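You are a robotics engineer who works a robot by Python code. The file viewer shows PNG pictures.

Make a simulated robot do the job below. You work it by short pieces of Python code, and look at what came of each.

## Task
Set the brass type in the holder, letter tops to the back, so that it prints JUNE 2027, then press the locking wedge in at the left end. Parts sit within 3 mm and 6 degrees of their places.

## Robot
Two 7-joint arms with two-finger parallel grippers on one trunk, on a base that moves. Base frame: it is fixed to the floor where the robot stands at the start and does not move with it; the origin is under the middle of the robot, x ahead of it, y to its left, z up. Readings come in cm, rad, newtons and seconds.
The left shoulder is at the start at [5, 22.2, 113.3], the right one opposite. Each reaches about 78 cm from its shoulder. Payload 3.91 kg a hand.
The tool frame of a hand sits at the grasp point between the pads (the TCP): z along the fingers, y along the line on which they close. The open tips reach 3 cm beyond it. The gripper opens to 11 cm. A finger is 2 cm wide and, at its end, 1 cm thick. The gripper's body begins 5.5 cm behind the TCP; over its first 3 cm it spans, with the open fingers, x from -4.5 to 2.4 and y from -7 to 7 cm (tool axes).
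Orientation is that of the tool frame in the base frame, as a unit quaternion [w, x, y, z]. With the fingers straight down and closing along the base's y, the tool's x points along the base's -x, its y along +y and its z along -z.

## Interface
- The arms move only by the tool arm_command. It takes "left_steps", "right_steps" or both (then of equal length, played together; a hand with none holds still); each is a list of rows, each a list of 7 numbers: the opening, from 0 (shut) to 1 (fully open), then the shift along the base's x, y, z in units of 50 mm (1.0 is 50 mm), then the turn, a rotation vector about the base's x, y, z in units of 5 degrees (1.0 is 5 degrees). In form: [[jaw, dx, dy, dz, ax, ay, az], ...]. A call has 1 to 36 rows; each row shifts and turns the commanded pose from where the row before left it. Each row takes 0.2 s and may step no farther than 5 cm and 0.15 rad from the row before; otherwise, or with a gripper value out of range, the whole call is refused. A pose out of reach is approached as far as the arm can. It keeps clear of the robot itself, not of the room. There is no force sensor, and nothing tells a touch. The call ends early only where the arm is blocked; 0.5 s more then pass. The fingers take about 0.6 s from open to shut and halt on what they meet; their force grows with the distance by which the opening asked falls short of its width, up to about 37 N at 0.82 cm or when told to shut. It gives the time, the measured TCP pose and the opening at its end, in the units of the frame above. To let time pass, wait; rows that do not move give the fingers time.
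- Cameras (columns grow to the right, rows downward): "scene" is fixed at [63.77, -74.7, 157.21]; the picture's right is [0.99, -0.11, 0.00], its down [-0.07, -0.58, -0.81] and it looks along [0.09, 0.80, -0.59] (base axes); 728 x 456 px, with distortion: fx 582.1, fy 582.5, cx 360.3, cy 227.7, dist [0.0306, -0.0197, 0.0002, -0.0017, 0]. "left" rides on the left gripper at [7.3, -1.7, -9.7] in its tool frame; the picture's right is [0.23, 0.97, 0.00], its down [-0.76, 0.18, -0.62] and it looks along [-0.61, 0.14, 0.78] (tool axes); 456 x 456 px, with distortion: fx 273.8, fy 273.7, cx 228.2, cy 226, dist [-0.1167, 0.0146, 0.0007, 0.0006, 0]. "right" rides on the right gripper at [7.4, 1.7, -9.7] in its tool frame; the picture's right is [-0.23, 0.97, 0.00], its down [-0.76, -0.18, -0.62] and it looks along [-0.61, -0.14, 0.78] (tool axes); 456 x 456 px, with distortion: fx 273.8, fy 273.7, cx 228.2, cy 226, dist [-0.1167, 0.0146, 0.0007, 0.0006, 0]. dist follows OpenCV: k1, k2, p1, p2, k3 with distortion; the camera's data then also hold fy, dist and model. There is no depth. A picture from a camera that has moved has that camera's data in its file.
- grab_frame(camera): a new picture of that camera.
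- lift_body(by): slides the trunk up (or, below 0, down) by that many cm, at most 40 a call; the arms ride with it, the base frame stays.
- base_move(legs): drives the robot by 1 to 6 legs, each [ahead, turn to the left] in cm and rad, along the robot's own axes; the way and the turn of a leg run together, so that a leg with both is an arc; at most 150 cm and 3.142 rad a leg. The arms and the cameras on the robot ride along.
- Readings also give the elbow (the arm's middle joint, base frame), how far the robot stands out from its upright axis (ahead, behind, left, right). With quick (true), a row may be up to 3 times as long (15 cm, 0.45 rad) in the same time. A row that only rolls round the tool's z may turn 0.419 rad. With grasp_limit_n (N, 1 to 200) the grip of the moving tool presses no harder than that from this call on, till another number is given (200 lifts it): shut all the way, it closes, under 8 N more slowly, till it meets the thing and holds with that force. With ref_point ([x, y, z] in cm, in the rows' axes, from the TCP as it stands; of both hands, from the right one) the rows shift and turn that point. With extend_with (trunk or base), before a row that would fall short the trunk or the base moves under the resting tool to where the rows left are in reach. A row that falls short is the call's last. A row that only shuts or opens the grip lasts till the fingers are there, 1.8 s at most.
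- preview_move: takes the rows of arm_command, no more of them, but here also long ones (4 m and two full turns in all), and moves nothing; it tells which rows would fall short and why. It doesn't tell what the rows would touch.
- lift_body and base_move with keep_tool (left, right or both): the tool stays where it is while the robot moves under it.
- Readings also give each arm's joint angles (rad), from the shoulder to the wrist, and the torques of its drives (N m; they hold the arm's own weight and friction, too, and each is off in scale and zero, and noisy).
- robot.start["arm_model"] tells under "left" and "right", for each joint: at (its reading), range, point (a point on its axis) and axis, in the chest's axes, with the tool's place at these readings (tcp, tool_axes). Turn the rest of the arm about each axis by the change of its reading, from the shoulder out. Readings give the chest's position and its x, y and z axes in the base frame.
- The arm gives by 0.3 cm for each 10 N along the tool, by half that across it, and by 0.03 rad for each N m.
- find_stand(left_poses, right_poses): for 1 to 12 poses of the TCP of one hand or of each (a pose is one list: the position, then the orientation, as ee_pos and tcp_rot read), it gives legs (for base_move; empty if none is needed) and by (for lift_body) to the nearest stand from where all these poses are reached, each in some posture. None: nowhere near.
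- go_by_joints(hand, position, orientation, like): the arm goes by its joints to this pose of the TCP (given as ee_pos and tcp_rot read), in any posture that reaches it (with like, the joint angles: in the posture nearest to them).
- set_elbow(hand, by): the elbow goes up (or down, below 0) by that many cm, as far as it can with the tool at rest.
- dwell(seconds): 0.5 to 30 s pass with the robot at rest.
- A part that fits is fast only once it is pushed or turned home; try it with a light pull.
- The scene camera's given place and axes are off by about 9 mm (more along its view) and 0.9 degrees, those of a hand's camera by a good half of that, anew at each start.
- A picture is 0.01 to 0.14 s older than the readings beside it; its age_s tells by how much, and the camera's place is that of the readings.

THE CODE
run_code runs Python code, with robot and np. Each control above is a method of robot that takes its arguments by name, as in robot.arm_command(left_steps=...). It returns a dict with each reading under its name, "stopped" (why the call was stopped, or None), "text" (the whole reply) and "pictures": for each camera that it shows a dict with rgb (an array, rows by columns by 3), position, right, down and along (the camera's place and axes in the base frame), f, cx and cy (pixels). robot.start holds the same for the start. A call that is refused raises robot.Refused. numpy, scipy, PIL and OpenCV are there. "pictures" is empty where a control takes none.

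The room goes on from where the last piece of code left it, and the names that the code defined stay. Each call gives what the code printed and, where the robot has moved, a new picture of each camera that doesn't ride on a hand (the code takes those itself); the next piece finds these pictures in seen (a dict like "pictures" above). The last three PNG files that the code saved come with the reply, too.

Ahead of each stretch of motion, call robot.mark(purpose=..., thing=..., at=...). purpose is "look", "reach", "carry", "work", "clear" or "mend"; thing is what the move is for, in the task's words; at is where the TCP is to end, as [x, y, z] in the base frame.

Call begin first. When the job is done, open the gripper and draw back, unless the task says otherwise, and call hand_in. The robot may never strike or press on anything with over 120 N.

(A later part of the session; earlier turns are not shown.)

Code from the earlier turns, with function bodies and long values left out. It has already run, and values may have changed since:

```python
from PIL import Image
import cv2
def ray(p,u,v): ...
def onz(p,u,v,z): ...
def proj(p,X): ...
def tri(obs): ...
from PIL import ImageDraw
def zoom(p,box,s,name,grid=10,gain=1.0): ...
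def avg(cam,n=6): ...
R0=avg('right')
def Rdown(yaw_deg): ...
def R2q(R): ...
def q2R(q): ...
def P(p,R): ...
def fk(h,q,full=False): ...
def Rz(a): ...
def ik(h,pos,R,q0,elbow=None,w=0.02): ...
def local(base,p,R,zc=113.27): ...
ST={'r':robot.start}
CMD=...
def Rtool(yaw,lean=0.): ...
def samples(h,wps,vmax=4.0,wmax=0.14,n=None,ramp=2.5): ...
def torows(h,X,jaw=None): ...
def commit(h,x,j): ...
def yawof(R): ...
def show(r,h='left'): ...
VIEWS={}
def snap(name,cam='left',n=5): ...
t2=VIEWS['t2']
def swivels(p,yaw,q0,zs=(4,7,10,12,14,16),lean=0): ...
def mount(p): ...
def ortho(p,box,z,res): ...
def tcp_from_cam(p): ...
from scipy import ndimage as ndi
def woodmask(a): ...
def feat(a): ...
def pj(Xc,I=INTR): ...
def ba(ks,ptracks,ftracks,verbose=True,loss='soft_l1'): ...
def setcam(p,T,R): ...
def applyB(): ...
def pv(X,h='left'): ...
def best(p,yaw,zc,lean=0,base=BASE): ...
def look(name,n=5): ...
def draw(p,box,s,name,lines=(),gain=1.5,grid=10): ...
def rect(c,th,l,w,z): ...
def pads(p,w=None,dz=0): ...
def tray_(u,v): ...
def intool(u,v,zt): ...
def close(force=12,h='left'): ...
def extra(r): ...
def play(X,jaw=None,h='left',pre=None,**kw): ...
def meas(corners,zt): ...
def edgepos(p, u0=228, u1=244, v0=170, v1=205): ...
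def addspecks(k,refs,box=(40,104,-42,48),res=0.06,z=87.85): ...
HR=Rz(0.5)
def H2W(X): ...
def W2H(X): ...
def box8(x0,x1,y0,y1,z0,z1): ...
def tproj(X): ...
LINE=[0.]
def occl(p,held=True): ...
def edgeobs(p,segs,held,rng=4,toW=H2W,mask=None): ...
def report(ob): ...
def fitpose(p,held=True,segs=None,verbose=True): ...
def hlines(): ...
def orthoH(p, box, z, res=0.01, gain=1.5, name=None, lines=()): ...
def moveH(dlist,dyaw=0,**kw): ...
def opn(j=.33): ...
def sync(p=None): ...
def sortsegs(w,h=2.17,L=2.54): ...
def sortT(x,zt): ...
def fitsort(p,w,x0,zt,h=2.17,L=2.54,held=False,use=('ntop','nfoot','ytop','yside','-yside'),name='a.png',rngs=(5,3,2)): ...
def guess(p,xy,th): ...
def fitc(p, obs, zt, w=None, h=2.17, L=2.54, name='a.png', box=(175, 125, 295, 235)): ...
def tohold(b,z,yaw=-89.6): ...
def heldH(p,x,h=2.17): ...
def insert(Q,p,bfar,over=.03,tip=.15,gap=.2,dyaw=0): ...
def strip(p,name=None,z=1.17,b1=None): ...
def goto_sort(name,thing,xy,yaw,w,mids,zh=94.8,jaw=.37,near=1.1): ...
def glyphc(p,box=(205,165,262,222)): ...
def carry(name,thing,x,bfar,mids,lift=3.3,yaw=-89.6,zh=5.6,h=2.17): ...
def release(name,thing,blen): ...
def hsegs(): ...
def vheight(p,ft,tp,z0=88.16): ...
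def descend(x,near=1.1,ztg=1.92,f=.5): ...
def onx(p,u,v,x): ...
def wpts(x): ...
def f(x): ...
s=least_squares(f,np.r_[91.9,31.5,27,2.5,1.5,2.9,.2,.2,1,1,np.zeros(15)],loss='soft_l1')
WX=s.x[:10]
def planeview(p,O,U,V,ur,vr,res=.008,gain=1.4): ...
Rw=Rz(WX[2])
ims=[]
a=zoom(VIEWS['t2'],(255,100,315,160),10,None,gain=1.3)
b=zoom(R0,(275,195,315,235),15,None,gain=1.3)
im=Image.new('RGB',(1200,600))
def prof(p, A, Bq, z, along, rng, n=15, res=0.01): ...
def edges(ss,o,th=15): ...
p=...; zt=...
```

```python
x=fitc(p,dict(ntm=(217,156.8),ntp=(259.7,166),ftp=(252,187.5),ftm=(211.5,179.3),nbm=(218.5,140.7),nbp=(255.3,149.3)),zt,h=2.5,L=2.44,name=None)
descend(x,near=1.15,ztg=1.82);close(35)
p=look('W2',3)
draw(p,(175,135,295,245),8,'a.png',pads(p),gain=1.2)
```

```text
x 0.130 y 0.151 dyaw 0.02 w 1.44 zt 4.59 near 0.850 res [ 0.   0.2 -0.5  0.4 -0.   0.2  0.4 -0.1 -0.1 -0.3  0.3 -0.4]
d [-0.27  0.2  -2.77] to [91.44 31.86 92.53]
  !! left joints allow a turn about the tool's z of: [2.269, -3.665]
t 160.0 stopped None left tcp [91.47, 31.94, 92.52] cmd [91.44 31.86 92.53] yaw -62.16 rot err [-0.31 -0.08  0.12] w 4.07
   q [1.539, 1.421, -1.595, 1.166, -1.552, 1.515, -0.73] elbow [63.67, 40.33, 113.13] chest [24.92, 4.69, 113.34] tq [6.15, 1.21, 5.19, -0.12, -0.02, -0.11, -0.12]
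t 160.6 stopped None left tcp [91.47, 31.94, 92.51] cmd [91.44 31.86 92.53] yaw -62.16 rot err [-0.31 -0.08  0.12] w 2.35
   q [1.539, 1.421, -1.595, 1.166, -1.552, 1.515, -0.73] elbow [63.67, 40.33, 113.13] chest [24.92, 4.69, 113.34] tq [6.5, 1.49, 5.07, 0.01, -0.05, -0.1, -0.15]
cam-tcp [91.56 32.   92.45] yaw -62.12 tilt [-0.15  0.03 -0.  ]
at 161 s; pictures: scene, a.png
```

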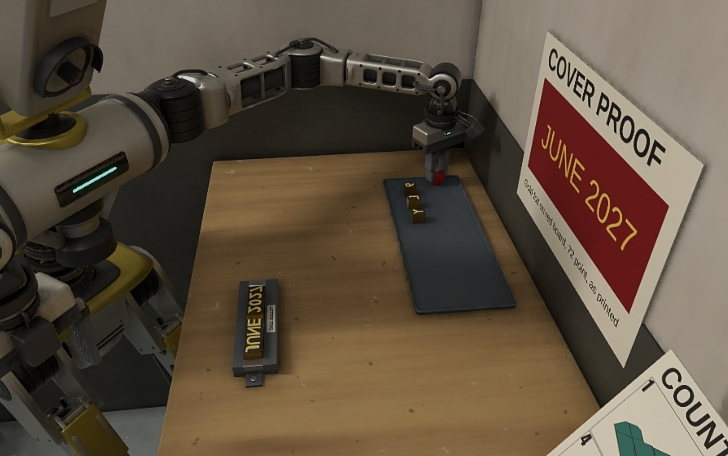

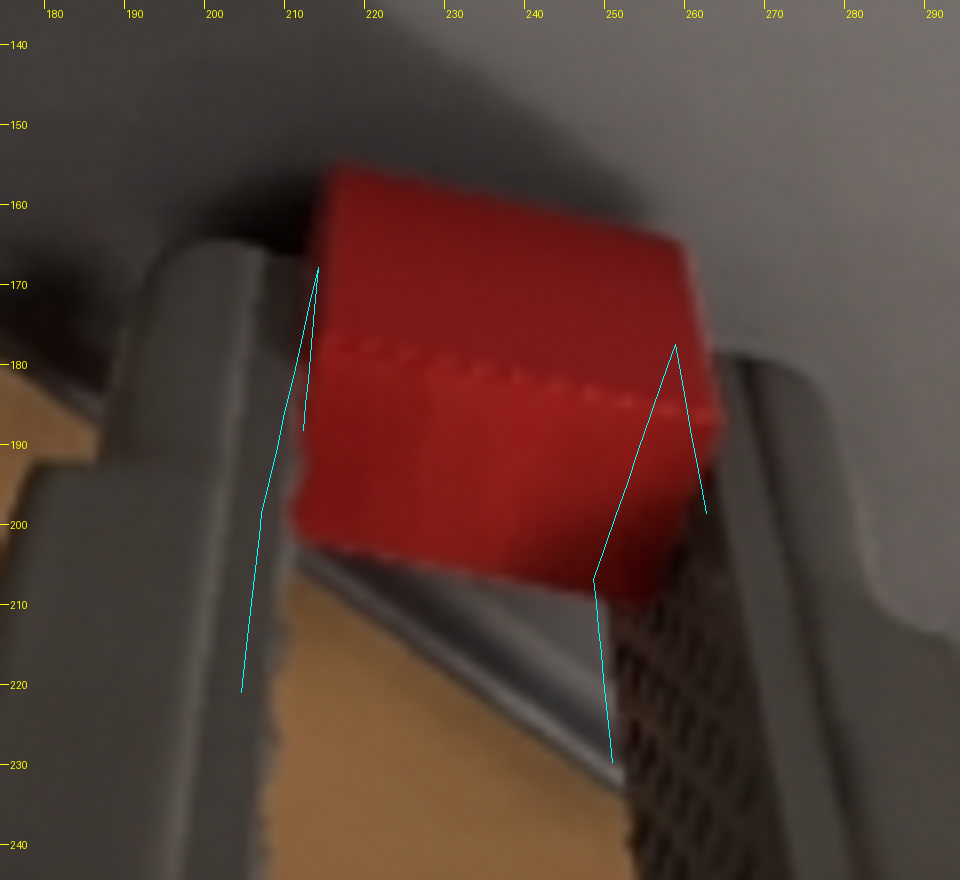

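```python
xW=fitc(p,dict(ntm=(214,176.5),ntp=(264.7,186.5),ftp=(256,211),nbm=(216,154.5),nbp=(260,164.7)),1.7,h=2.5,L=2.44,name=None)
ZT=90.33;LINE[0]=14.55
c=CMD['left'];p0=c['p'];near=xW[0]+xW[3]/2;g=tohold(14.68+near,6.15,-89.6)
robot.mark(purpose='carry',thing='locking wedge',at=[54.2,-0.5,93.5])
X=samples('left',[(p0[0]+.2,p0[1]-.4,p0[2]+3.2,-62.5),(91.6,23.5,96.6,-65),(85,10.5,96.7,-72),(60,0,96.6,-87),g],vmax=3.5,wmax=.135)
t=pv(X);print(len(X),t);assert 'every row' in t
play(X);p=look('W3',4);fitpose(p);Q=heldH(p,xW,2.66)
S=sortT(xW,xW[4]);w=xW[3];l=1.22;top=[(w/2,-l,0),(w/2,l,0),(-w/2,l,0),(-w/2,-l,0),(w/2,-l,0),(w/2,-l,2.5),(w/2,l,2.5),(w/2,l,0)]
draw(p,(160,100,310,235),8,'a.png',hlines()+[(p['T']+S(top)@p['R'].T,'cyan'),(H2W([(-1.3,14.53,1.17),(1.4,14.53,1.17)]),'yellow')])
orthoH(p,(-1.8,1.8,7,15.5),1.17,res=.006,name='b.png',gain=1.8)
```

```text
x 0.454 y 0.053 dyaw 0.33 w 1.43 zt 1.70 near 1.168 res [ 0.2  0.2 -0.1  0.6 -0.  -0.   0.1 -0.1 -0.2 -0.8]
20 every row is in reach
  !! left joints allow a turn about the tool's z of: [3.665, -2.269]
t 165.1 stopped None left tcp [54.1, -0.41, 95.95] cmd [54.   -0.55 96.07] yaw -89.51 rot err [-0.16 -0.32  0.09] w 2.35
   q [1.674, 0.766, -1.609, 2.445, -1.504, 1.538, 0.724] elbow [71.45, 22.68, 115.92] chest [25.02, 4.83, 113.6] tq [7.57, 1.34, 4.06, -0.06, -0.17, -0.17, -0.07]
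cam-tcp [54.29 -0.32 96.08] yaw -89.48 tilt [-0.22 -0.34  0.  ]
fit shift [ 0.15 -0.06 -0.02] [ 0.02 -0.02  0.06] sd [0.016, 0.016, 0.03] TCP in holder [0.17, 15.838, 5.925] yaw rel 0.08
{'aF': (0.006, 46), 'aB': (0.006, 44), 'l0': (-0.012, 14), 'l1': (-0.012, 13), 'm1': (0.0, 5)}
foot near corners [[1.42, 14.663, 1.577], [-1.12, 14.645, 1.561]] centre a 0.150 top near/far b [14.66 16.09] tips z 2.92
at 165 s; pictures: scene, a.png, b.png
```

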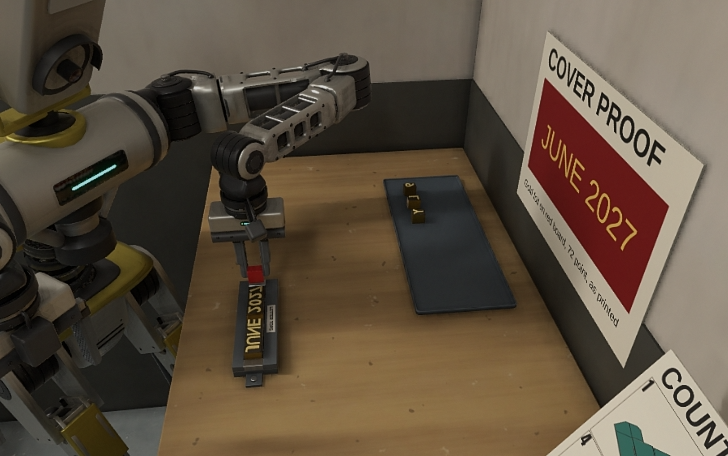

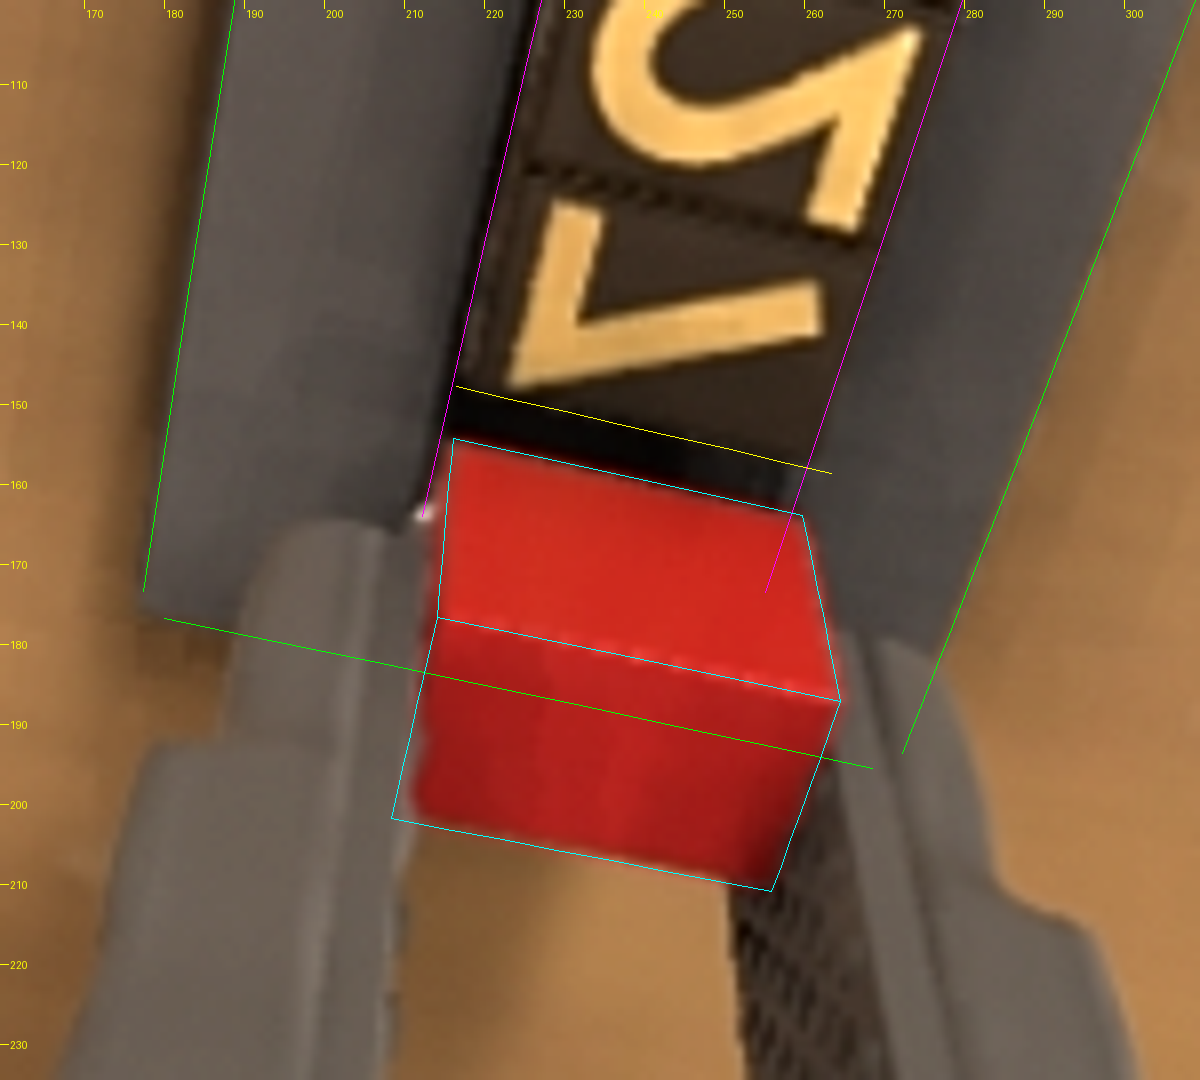

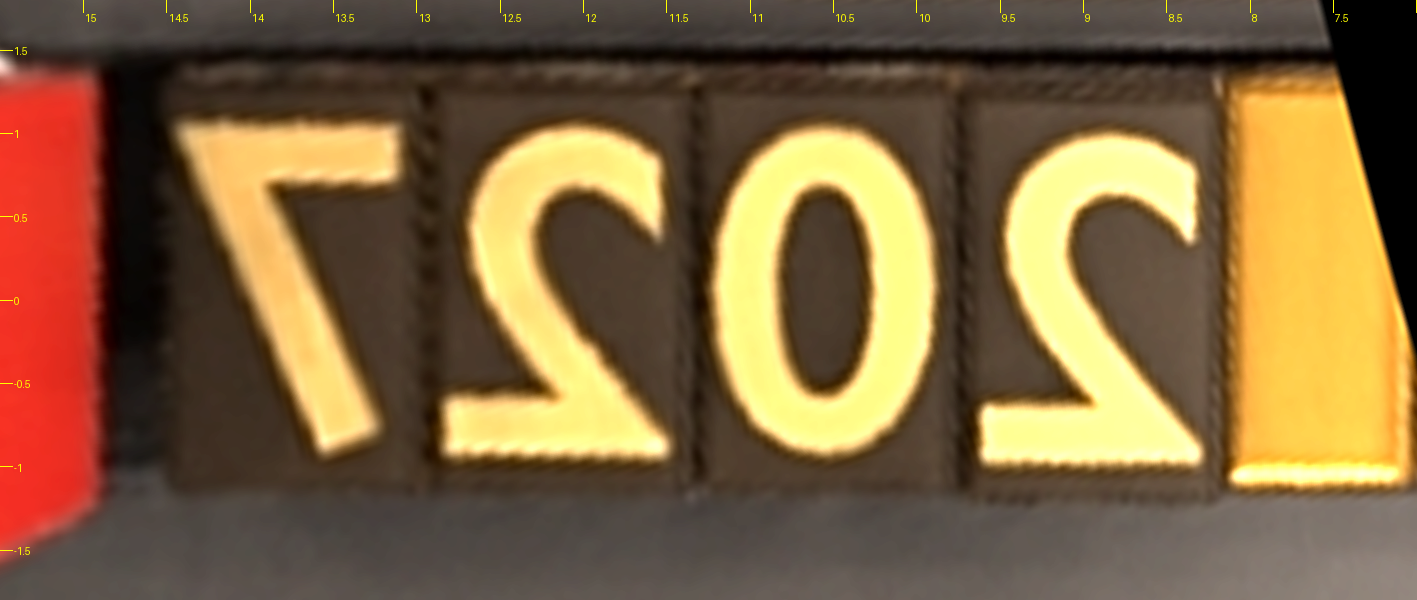

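```python
robot.mark(purpose='work',thing='locking wedge',at=[54.2,-0.5,93.4])
moveH([(-.11,-.02,-.6),(-.12,-.05,-1.7),(-.12,-.05,-2.57)],vmax=.55)
p=look('W4',4);fitpose(p);Q=heldH(p,xW,2.66)
draw(p,(160,100,310,235),8,'a.png',hlines()+[(p['T']+S(top)@p['R'].T,'cyan'),(H2W([(-1.3,14.53,1.17),(1.4,14.53,1.17)]),'yellow')])
orthoH(p,(-1.8,1.8,8,16.8),1.17,res=.0065,name='b.png',gain=1.8)
```

```text
!! left joints allow a turn about the tool's z of: [3.665, -2.269]
t 166.8 stopped None left tcp [53.99, -0.54, 93.45] cmd [53.88 -0.6  93.5 ] yaw -89.27 rot err [-0.24 -0.57  0.33] w 2.35
   q [1.613, 0.756, -1.663, 2.449, -1.609, 1.51, 0.745] elbow [71.5, 22.17, 114.43] chest [25.03, 4.83, 113.6] tq [6.95, -0.12, 3.96, 0.66, 0.3, -0.53, -0.08]
cam-tcp [54.13 -0.45 93.54] yaw -89.39 tilt [-0.23 -0.45  0.  ]
fit shift [ 0.09  0.01 -0.01] [ 0.02 -0.02  0.04] sd [0.012, 0.012, 0.024] TCP in holder [-0.018, 15.785, 3.414] yaw rel 0.15
{'aF': (0.0, 43), 'aB': (0.0, 38), 'l0': (-0.011, 14), 'l1': (-0.01, 12), 'm1': (0.005, 5)}
foot near corners [[1.242, 14.612, -0.932], [-1.298, 14.59, -0.953]] centre a -0.028 top near/far b [14.61 16.04] tips z 0.41
at 167 s; pictures: scene, a.png, b.png
```

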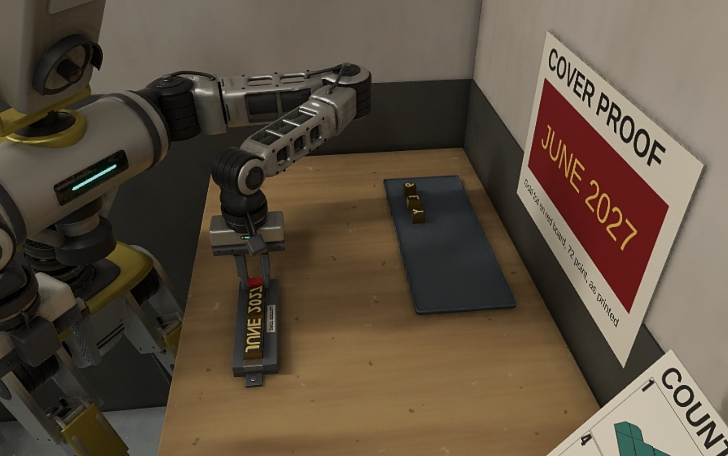

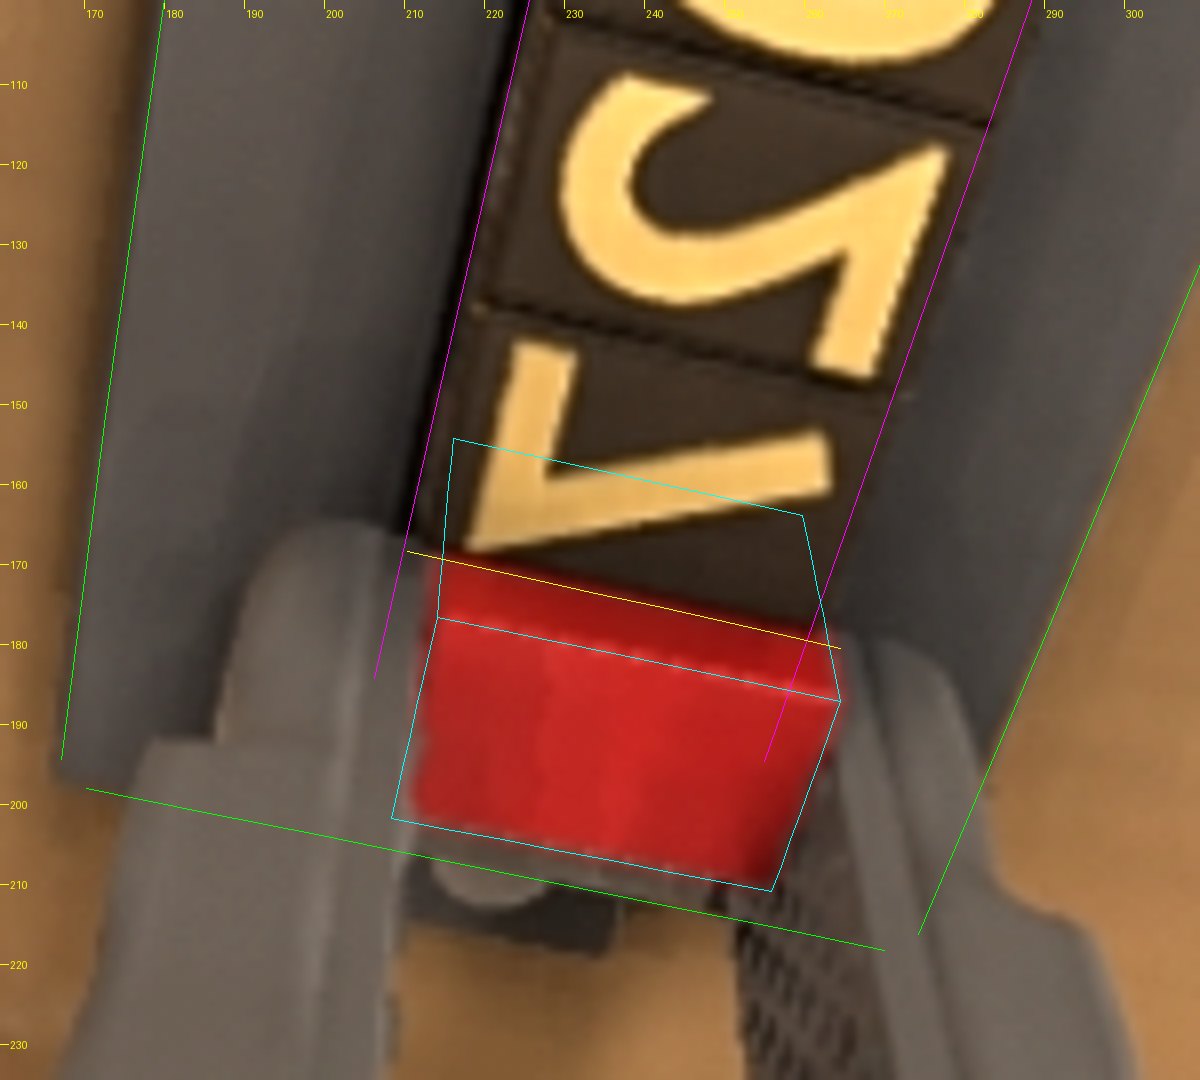

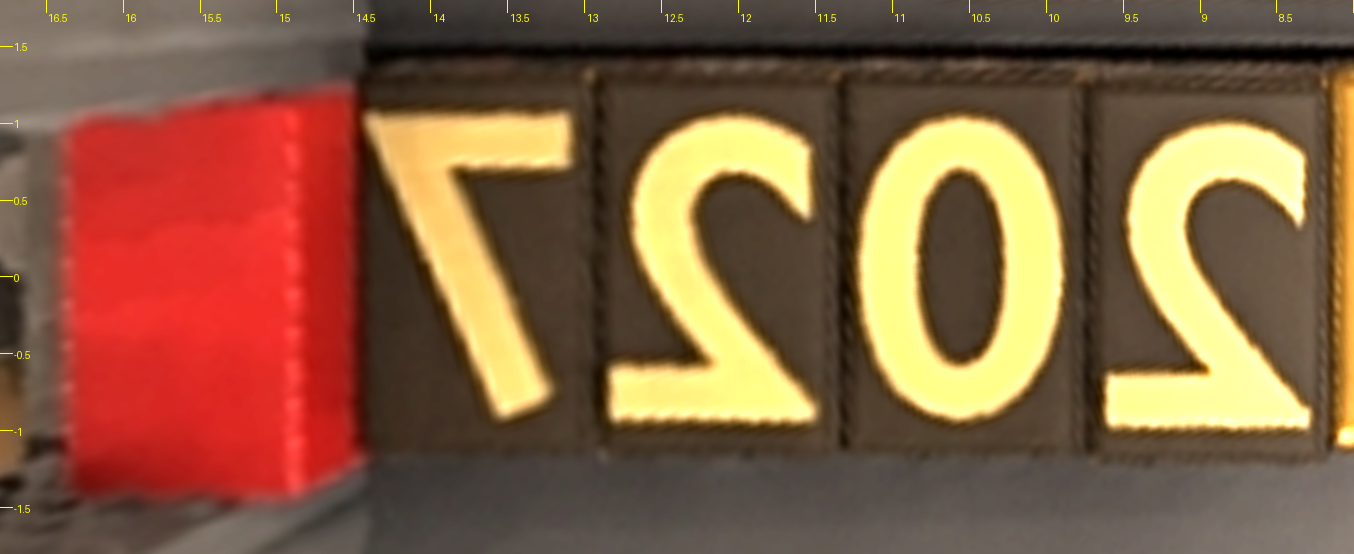

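```python
moveH([(.05,0,-.7)],vmax=.25)
p=look('W5',4);fitpose(p);Q=heldH(p,xW,2.66)
draw(p,(160,100,310,235),8,'a.png',hlines()+[(p['T']+S(top)@p['R'].T,'cyan'),(H2W([(-1.3,14.53,1.17),(1.4,14.53,1.17)]),'yellow')])
```

```text
!! left joints allow a turn about the tool's z of: [3.665, -2.269]
t 167.9 stopped None left tcp [53.94, -0.4, 93.23] cmd [53.93 -0.6  92.8 ] yaw -89.27 rot err [-0.16 -0.49  0.33] w 2.35
   q [1.607, 0.756, -1.667, 2.445, -1.614, 1.51, 0.74] elbow [71.38, 22.45, 114.29] chest [25.05, 4.67, 113.64] tq [3.92, -0.32, 2.12, 0.8, -0.25, -1.5, -0.16]
cam-tcp [54.1  -0.34 93.41] yaw -89.36 tilt [-0.1  -0.36  0.  ]
fit shift [ 0.16 -0.1  -0.  ] [ 0.01 -0.03  0.01] sd [0.012, 0.011, 0.024] TCP in holder [0.004, 15.801, 3.245] yaw rel 0.16
{'aF': (0.0, 43), 'aB': (0.0, 36), 'l0': (-0.013, 14), 'l1': (-0.01, 12), 'm1': (0.0, 5)}
foot near corners [[1.257, 14.637, -1.105], [-1.283, 14.615, -1.122]] centre a -0.013 top near/far b [14.63 16.06] tips z 0.24
at 168 s; pictures: scene, a.png
```

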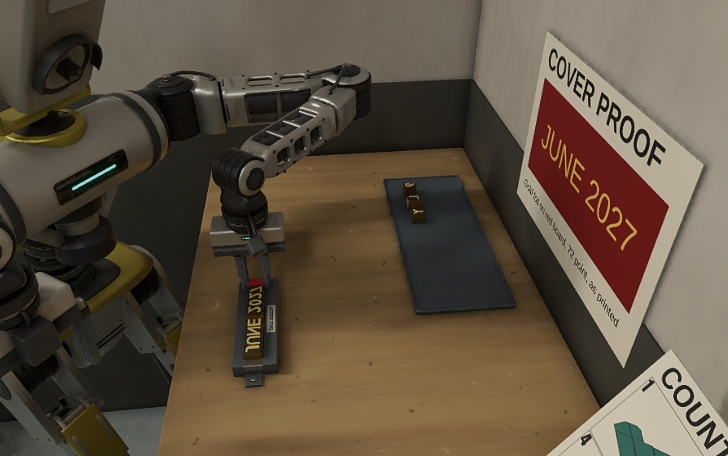

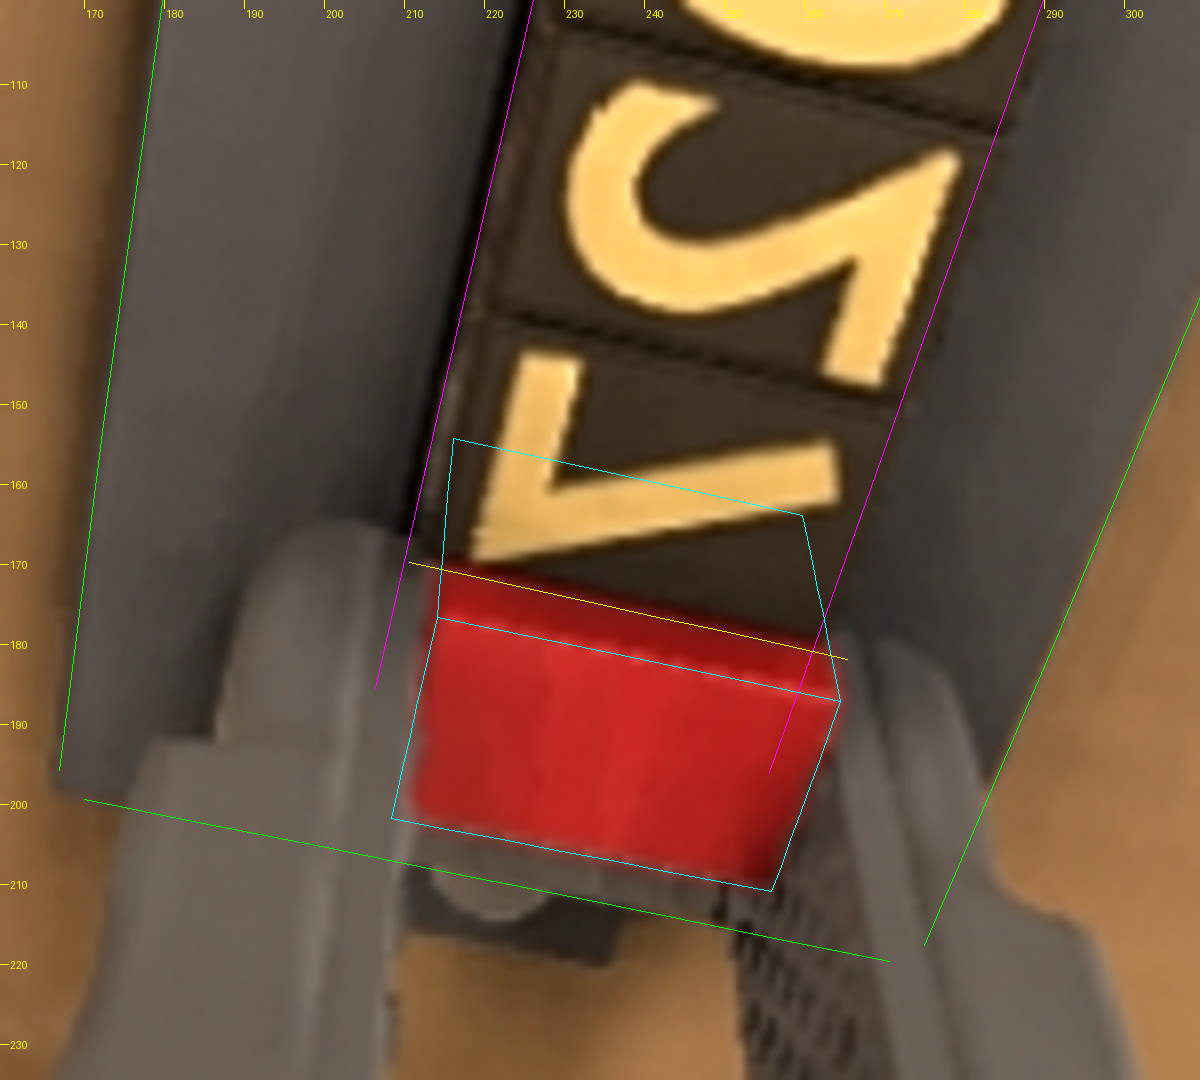

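```python
print(CMD['left'])
import inspect
p=look('w_state',3)
fitpose(p)
```

```text
{'p': array([53.93, -0.6 , 92.8 ]), 'yaw': -89.6, 'R': array([[ 0.01, -1.  ,  0.  ],
       [-1.  , -0.01,  0.  ],
       [ 0.  ,  0.  , -1.  ]]), 'jaw': 0.0, 'lean': 0.0}
cam-tcp [54.1  -0.34 93.41] yaw -89.36 tilt [-0.1  -0.36  0.  ]
fit shift [ 0.16 -0.1  -0.  ] [ 0.01 -0.02  0.01] sd [0.012, 0.011, 0.024] TCP in holder [0.004, 15.801, 3.246] yaw rel 0.16
{'aF': (0.0, 43), 'aB': (0.0, 36), 'l0': (-0.011, 14), 'l1': (-0.01, 12), 'm1': (0.0, 5)}
at 168 s; pictures: none, as the robot has not moved
```

View /tmp/w_state.png

```text
The path /tmp/w_state.png does not exist. Please provide a valid path.
```

```python
import os
print(os.getcwd(), sorted(os.listdir('.'))[-40:])
from PIL import Image
im=Image.fromarray(np.clip(p['rgb'],0,255).astype('uint8')).resize((1368,1368),Image.BICUBIC);im.save('a.png')
print(ST['r']['text'])
```

```text
/workdir/runs/start0 ['.link', '.mark', '.new', '.shown', 'a.png', 'b.png', 'c.png', 'left.png', 'now.json', 'pics', 'printed.txt', 'right.png', 'scene.png']
time: 167.9
left_ee_pos: [53.94, -0.4, 93.23]
left_tcp_rot: [-0.002, 0.712, -0.703, 0.004]
left_gripper_width: 2.35
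left_joint angles: [1.607, 0.756, -1.667, 2.445, -1.614, 1.51, 0.74]
left_joint torques: [3.92, -0.32, 2.12, 0.8, -0.25, -1.5, -0.16]
left_elbow: [71.38, 22.45, 114.29]
right_ee_pos: [34.03, -30.97, 105.82]
right_tcp_rot: [0.0, 0.301, 0.954, -0.001]
right_gripper_width: 10.98
right_joint angles: [1.813, 1.211, -1.335, 2.375, -1.169, 1.82, -1.916]
right_joint torques: [7.4, -1.19, 4.64, -2.15, 0.07, 0.24, 0.06]
right_elbow: [10.28, -45.38, 117.0]
left joints allow a turn about the tool's z of: [3.665, -2.269]
trunk travel left (down, up): [-37.5, 10.7]
robot x, y, heading: [25.07, 4.6, -0.615]
stands out: [34.9, 29.3, 47.3, 55.5]
chest position: [25.05, 4.67, 113.64]
chest axes: [[0.8188, -0.5741, 0.0005], [0.5741, 0.8188, -0.0004], [-0.0002, 0.0006, 1.0]]
at 168 s; pictures: a.png
```

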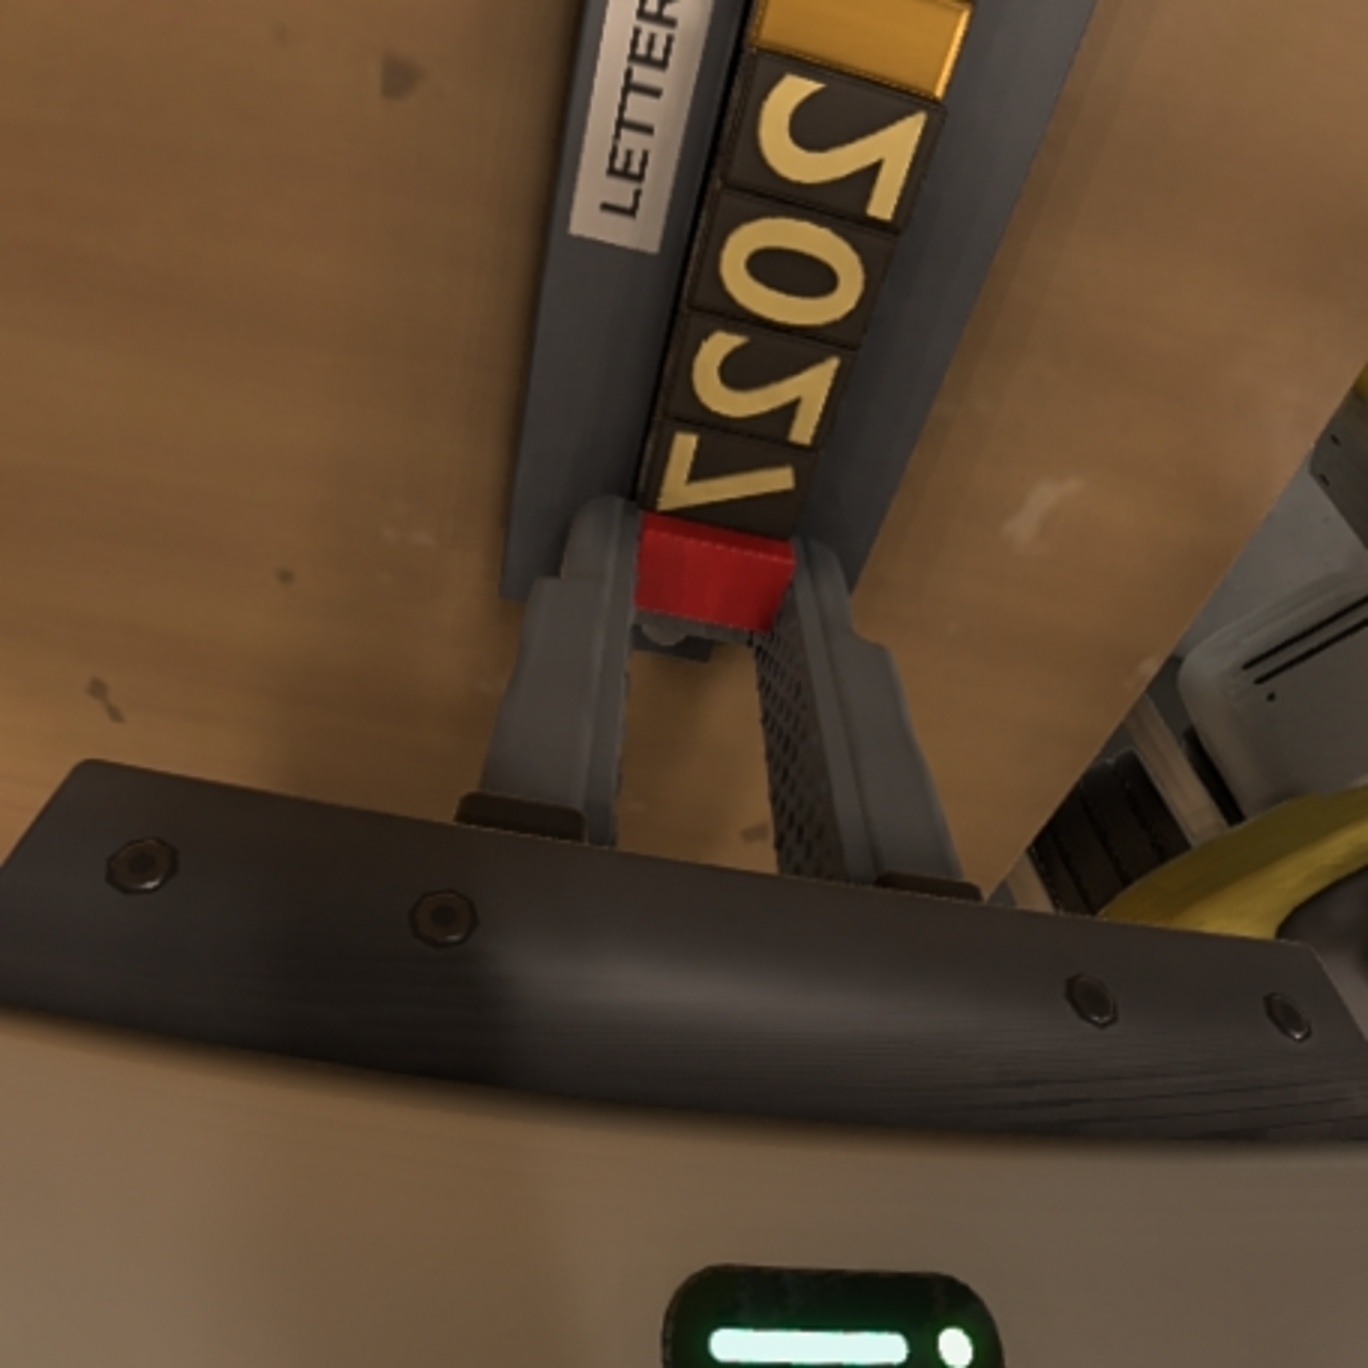

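```python
print(list(VIEWS.keys()))
ps=snap('sc_now','scene',8)
uv=pj((H2W([(0,15.5,0)])-ps['position'])@np.array([ps['right'],ps['down'],ps['along']]).T,ps) if False else None
c=(H2W(np.array([(0,15.5,0.)]))[0]-ps['position'])@np.array([ps['right'],ps['down'],ps['along']]).T
print(ps['cx']+ps['f']*c[0]/c[2], ps['cy']+ps['f']*c[1]/c[2])
Image.fromarray(np.clip(ps['rgb'],0,255).astype('uint8')).resize((1456,912),Image.BICUBIC).save('a.png')
```

```text
['t1', 't2', 't3', 's3', 't4', 's4', 'v1', 'v2', 'L0', 'J1', 'J2', 'J3', 'J4', 'J5', 's5', 'J6', 'J7', 'J8', 'J9', 'J10', 'J11', 'J12', 'J13', 'U1', 'U2', 'U3', 'U4', 'U5', 'U6', 'N1', 'N2', 'N3', 'N4', 'N5', 'E1', 'E2', 'E3', 'E4', 'E5', 's6', 'S1', 's7', 'S2', 'S3', 'S4', 'S5', 'S6', 'A1', 'A2', 'A3', 'A4', 'A5', 'O1', 'O2', 'O3', 'O4', 'O5', 'B1', 'B2', 'B3', 'B4', 'B5', 'V1', 'V2', 'V3', 'V4', 'V5', 'W1', 'W2', 'W3', 'W4', 'W5', 'w_state']
253.88356508669662 297.5838800052977
at 168 s; pictures: a.png
```

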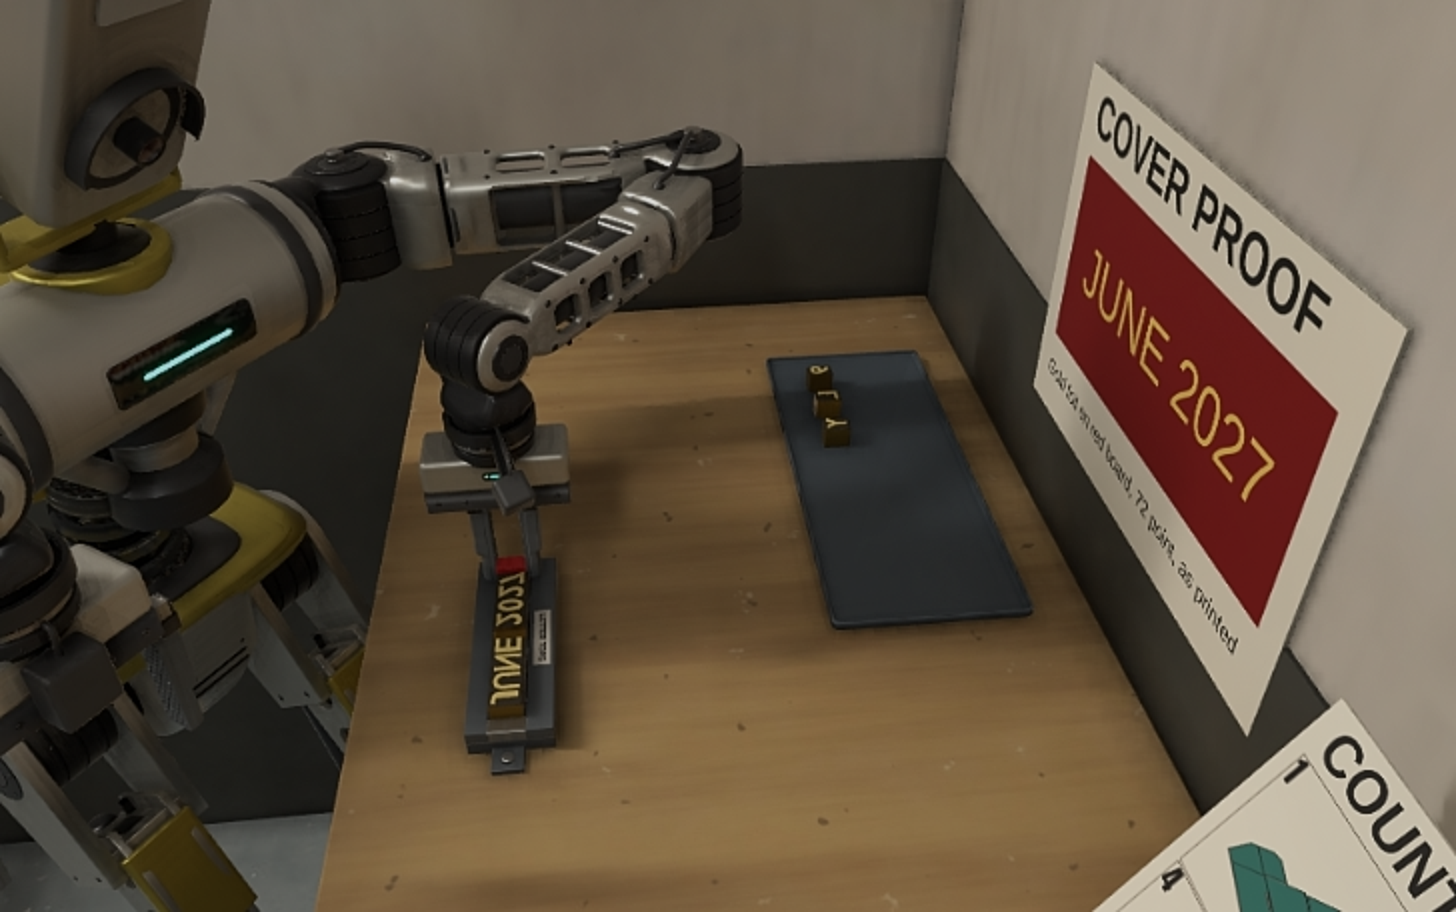

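```python
ims=[]
for n in ['V5','W1','W2','W3','W4','W5']:
    q=VIEWS[n]
    print(n,q['tcp'],q['w'],q['cmd'][0], W2H(q['T']).round(3) if 'T' in q else None)
    ims.append(zoom(q,(140,90,340,290),3,None,grid=0,gain=1.6))
W=Image.new('RGB',(1800,1200))
for i,im in enumerate(ims): W.paste(im,((i%3)*600,(i//3)*600))
W.save('a.png')
ims=[]
for n in ['s3','s4','s5','s6','s7']:
    q=VIEWS[n]
    ims.append(zoom(q,(225,260,290,320),8,None,grid=0,gain=1.8))
ims.append(zoom(ps,(225,260,290,320),8,None,grid=0,gain=1.8))
W=Image.new('RGB',(520*3,480*2))
for i,im in enumerate(ims): W.paste(im,((i%3)*520,(i//3)*480))
W.save('b.png')
print(xW)
```

```text
V5 [54.06 -2.26 93.22] 3.66 [53.99 -2.37 93.25] [ 0.15 13.92  3.15]
W1 [91.78 31.77 95.46] 4.07 [91.71 31.66 95.3 ] [38.08 47.66  5.36]
W2 [91.47 31.94 92.51] 2.35 [91.44 31.86 92.53] [37.67 47.95  2.38]
W3 [54.1  -0.41 95.95] 2.35 [54.   -0.55 96.07] [ 0.17 15.84  5.92]
W4 [53.99 -0.54 93.45] 2.35 [53.88 -0.6  93.5 ] [-0.02 15.79  3.41]
W5 [53.94 -0.4  93.23] 2.35 [53.93 -0.6  92.8 ] [ 0.   15.8   3.25]
[0.45 0.05 0.33 1.43 1.7 ]
at 168 s; pictures: a.png, b.png
```

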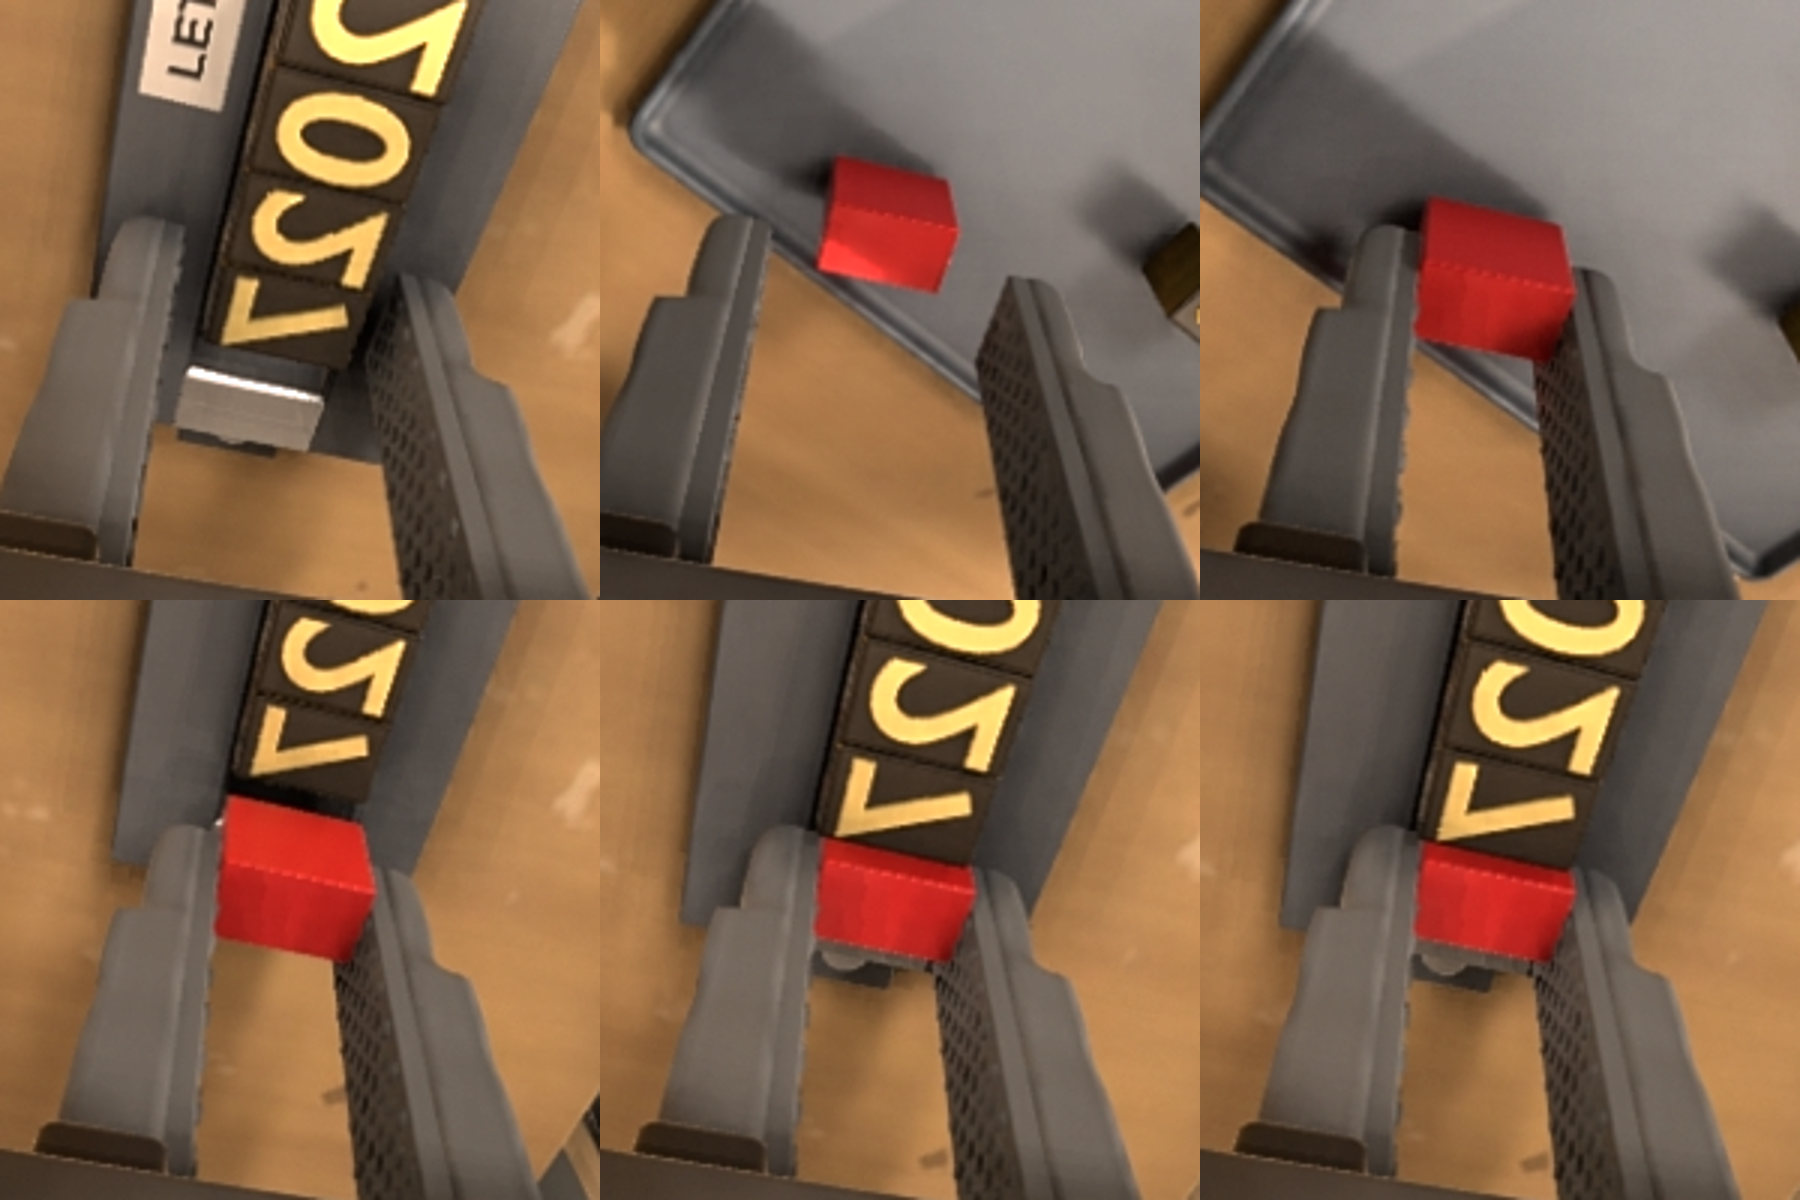

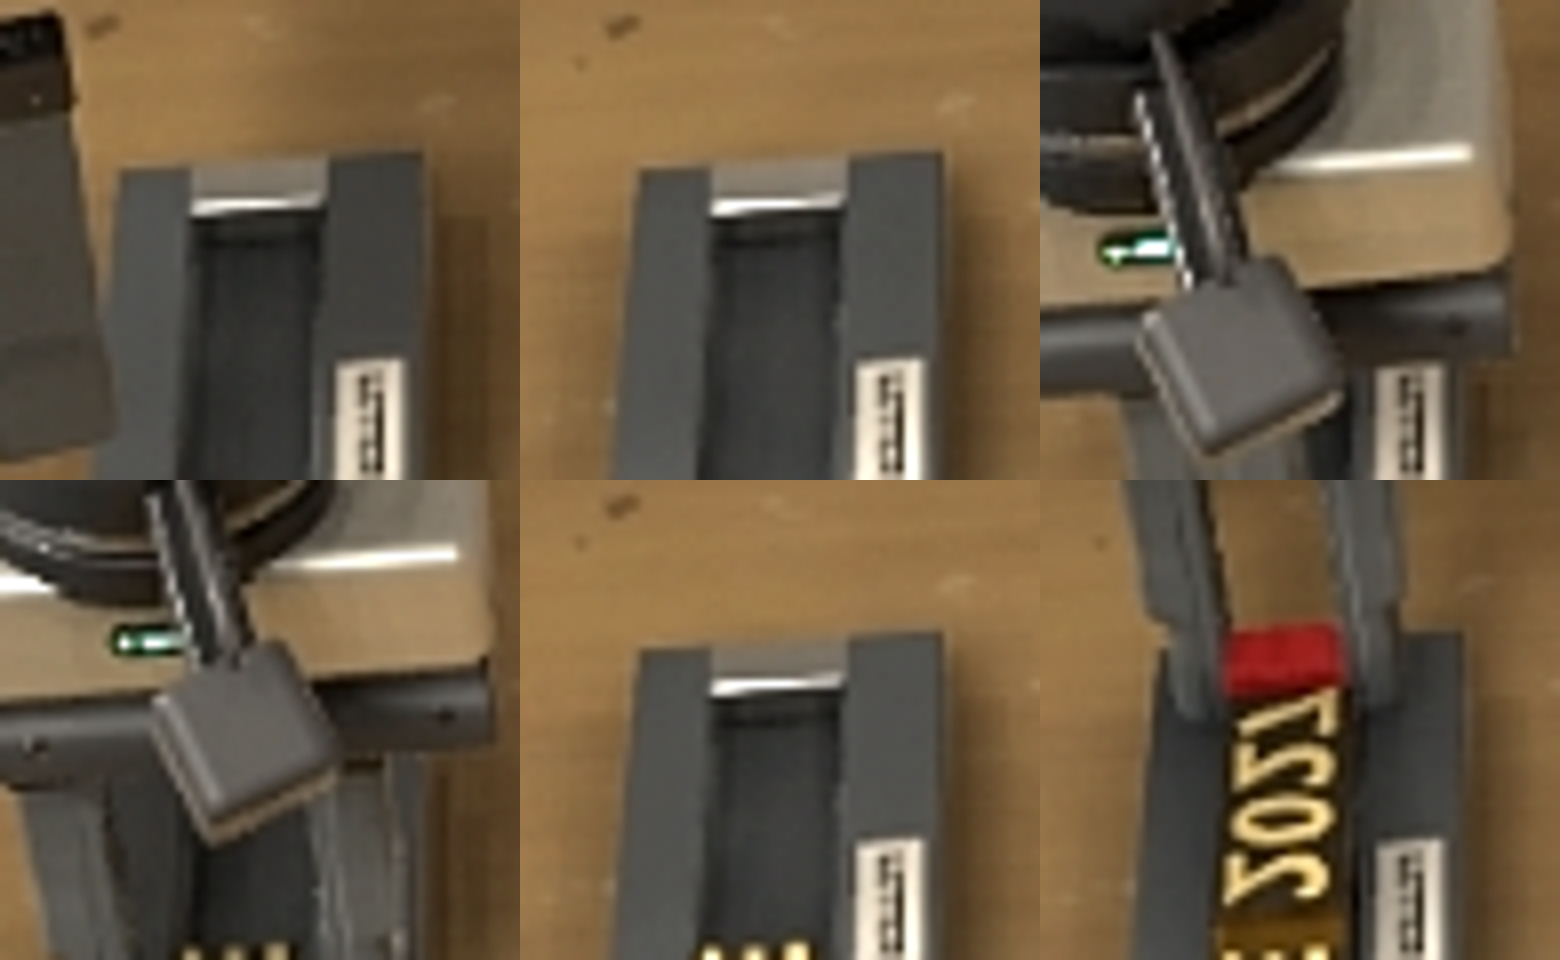

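```python
for n in ['U2','U4','U5','N2','N4','E2','E4','A2','A4','O2','O4','B2','B4','V2','V4','W2','W5']:
    q=VIEWS[n];print(n,'tcp z',q['tcp'][2],'cmd',round(q['cmd'][0][2],2),'fit',round(q['T'][2],2))
robot.mark(purpose='work',thing='locking wedge',at=[53.93,-0.6,92.35])
moveH([(0,0,-0.45)],vmax=.25)
p=look('W6',5);fitpose(p);heldH(p,xW,2.66)
print(ST['r']['left_joint torques'],ST['r']['left_ee_pos'],ST['r']['chest position'])
ims=[zoom(VIEWS[n],(180,130,300,250),6,None,grid=0,gain=1.6) for n in ('w_state','W6')]
W=Image.new('RGB',(1440,720));[W.paste(im,(i*720,0)) for i,im in enumerate(ims)];W.save('a.png')
```

```text
U2 tcp z 92.08 cmd 92.1 fit 92.17
U4 tcp z 93.25 cmd 93.04 fit 93.2
U5 tcp z 93.25 cmd 93.04 fit 93.21
N2 tcp z 92.16 cmd 92.14 fit 92.22
N4 tcp z 93.23 cmd 93.16 fit 93.2
E2 tcp z 92.09 cmd 92.13 fit 92.37
E4 tcp z 93.24 cmd 93.19 fit 93.22
A2 tcp z 92.35 cmd 92.17 fit 92.33
A4 tcp z 93.29 cmd 93.12 fit 93.2
O2 tcp z 92.12 cmd 92.1 fit 92.16
O4 tcp z 93.21 cmd 93.16 fit 93.22
B2 tcp z 92.13 cmd 92.07 fit 92.05
B4 tcp z 93.1 cmd 93.15 fit 93.22
V2 tcp z 92.31 cmd 92.19 fit 92.33
V4 tcp z 93.33 cmd 93.25 fit 93.32
W2 tcp z 92.51 cmd 92.53 fit 92.45
W5 tcp z 93.23 cmd 92.8 fit 93.31
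  !! left joints allow a turn about the tool's z of: [3.665, -2.269]
t 168.9 stopped None left tcp [53.94, -0.4, 93.23] cmd [53.93 -0.6  92.35] yaw -89.35 rot err [-0.4  -0.41  0.25] w 2.35
   q [1.604, 0.757, -1.665, 2.443, -1.616, 1.508, 0.735] elbow [71.38, 22.47, 114.14] chest [24.95, 4.81, 113.65] tq [1.79, 0.01, -0.49, -0.23, -0.75, -1.52, -0.19]
Traceback (most recent call last):
  File "code98", line 4, in <module>
    moveH([(0,0,-0.45)],vmax=.25)
    ~~~~~^^^^^^^^^^^^^^^^^^^^^^^^
  File "code38", line 6, in moveH
    return play(samples('left',wps,**k),**kw)
  File "code27", line 14, in play
    if bad: raise RuntimeError('fell short')
            ^^^^^^^^^^^^^^^^^^^^^^^^^^^^^^^^
RuntimeError: fell short
at 169 s; pictures: scene
```

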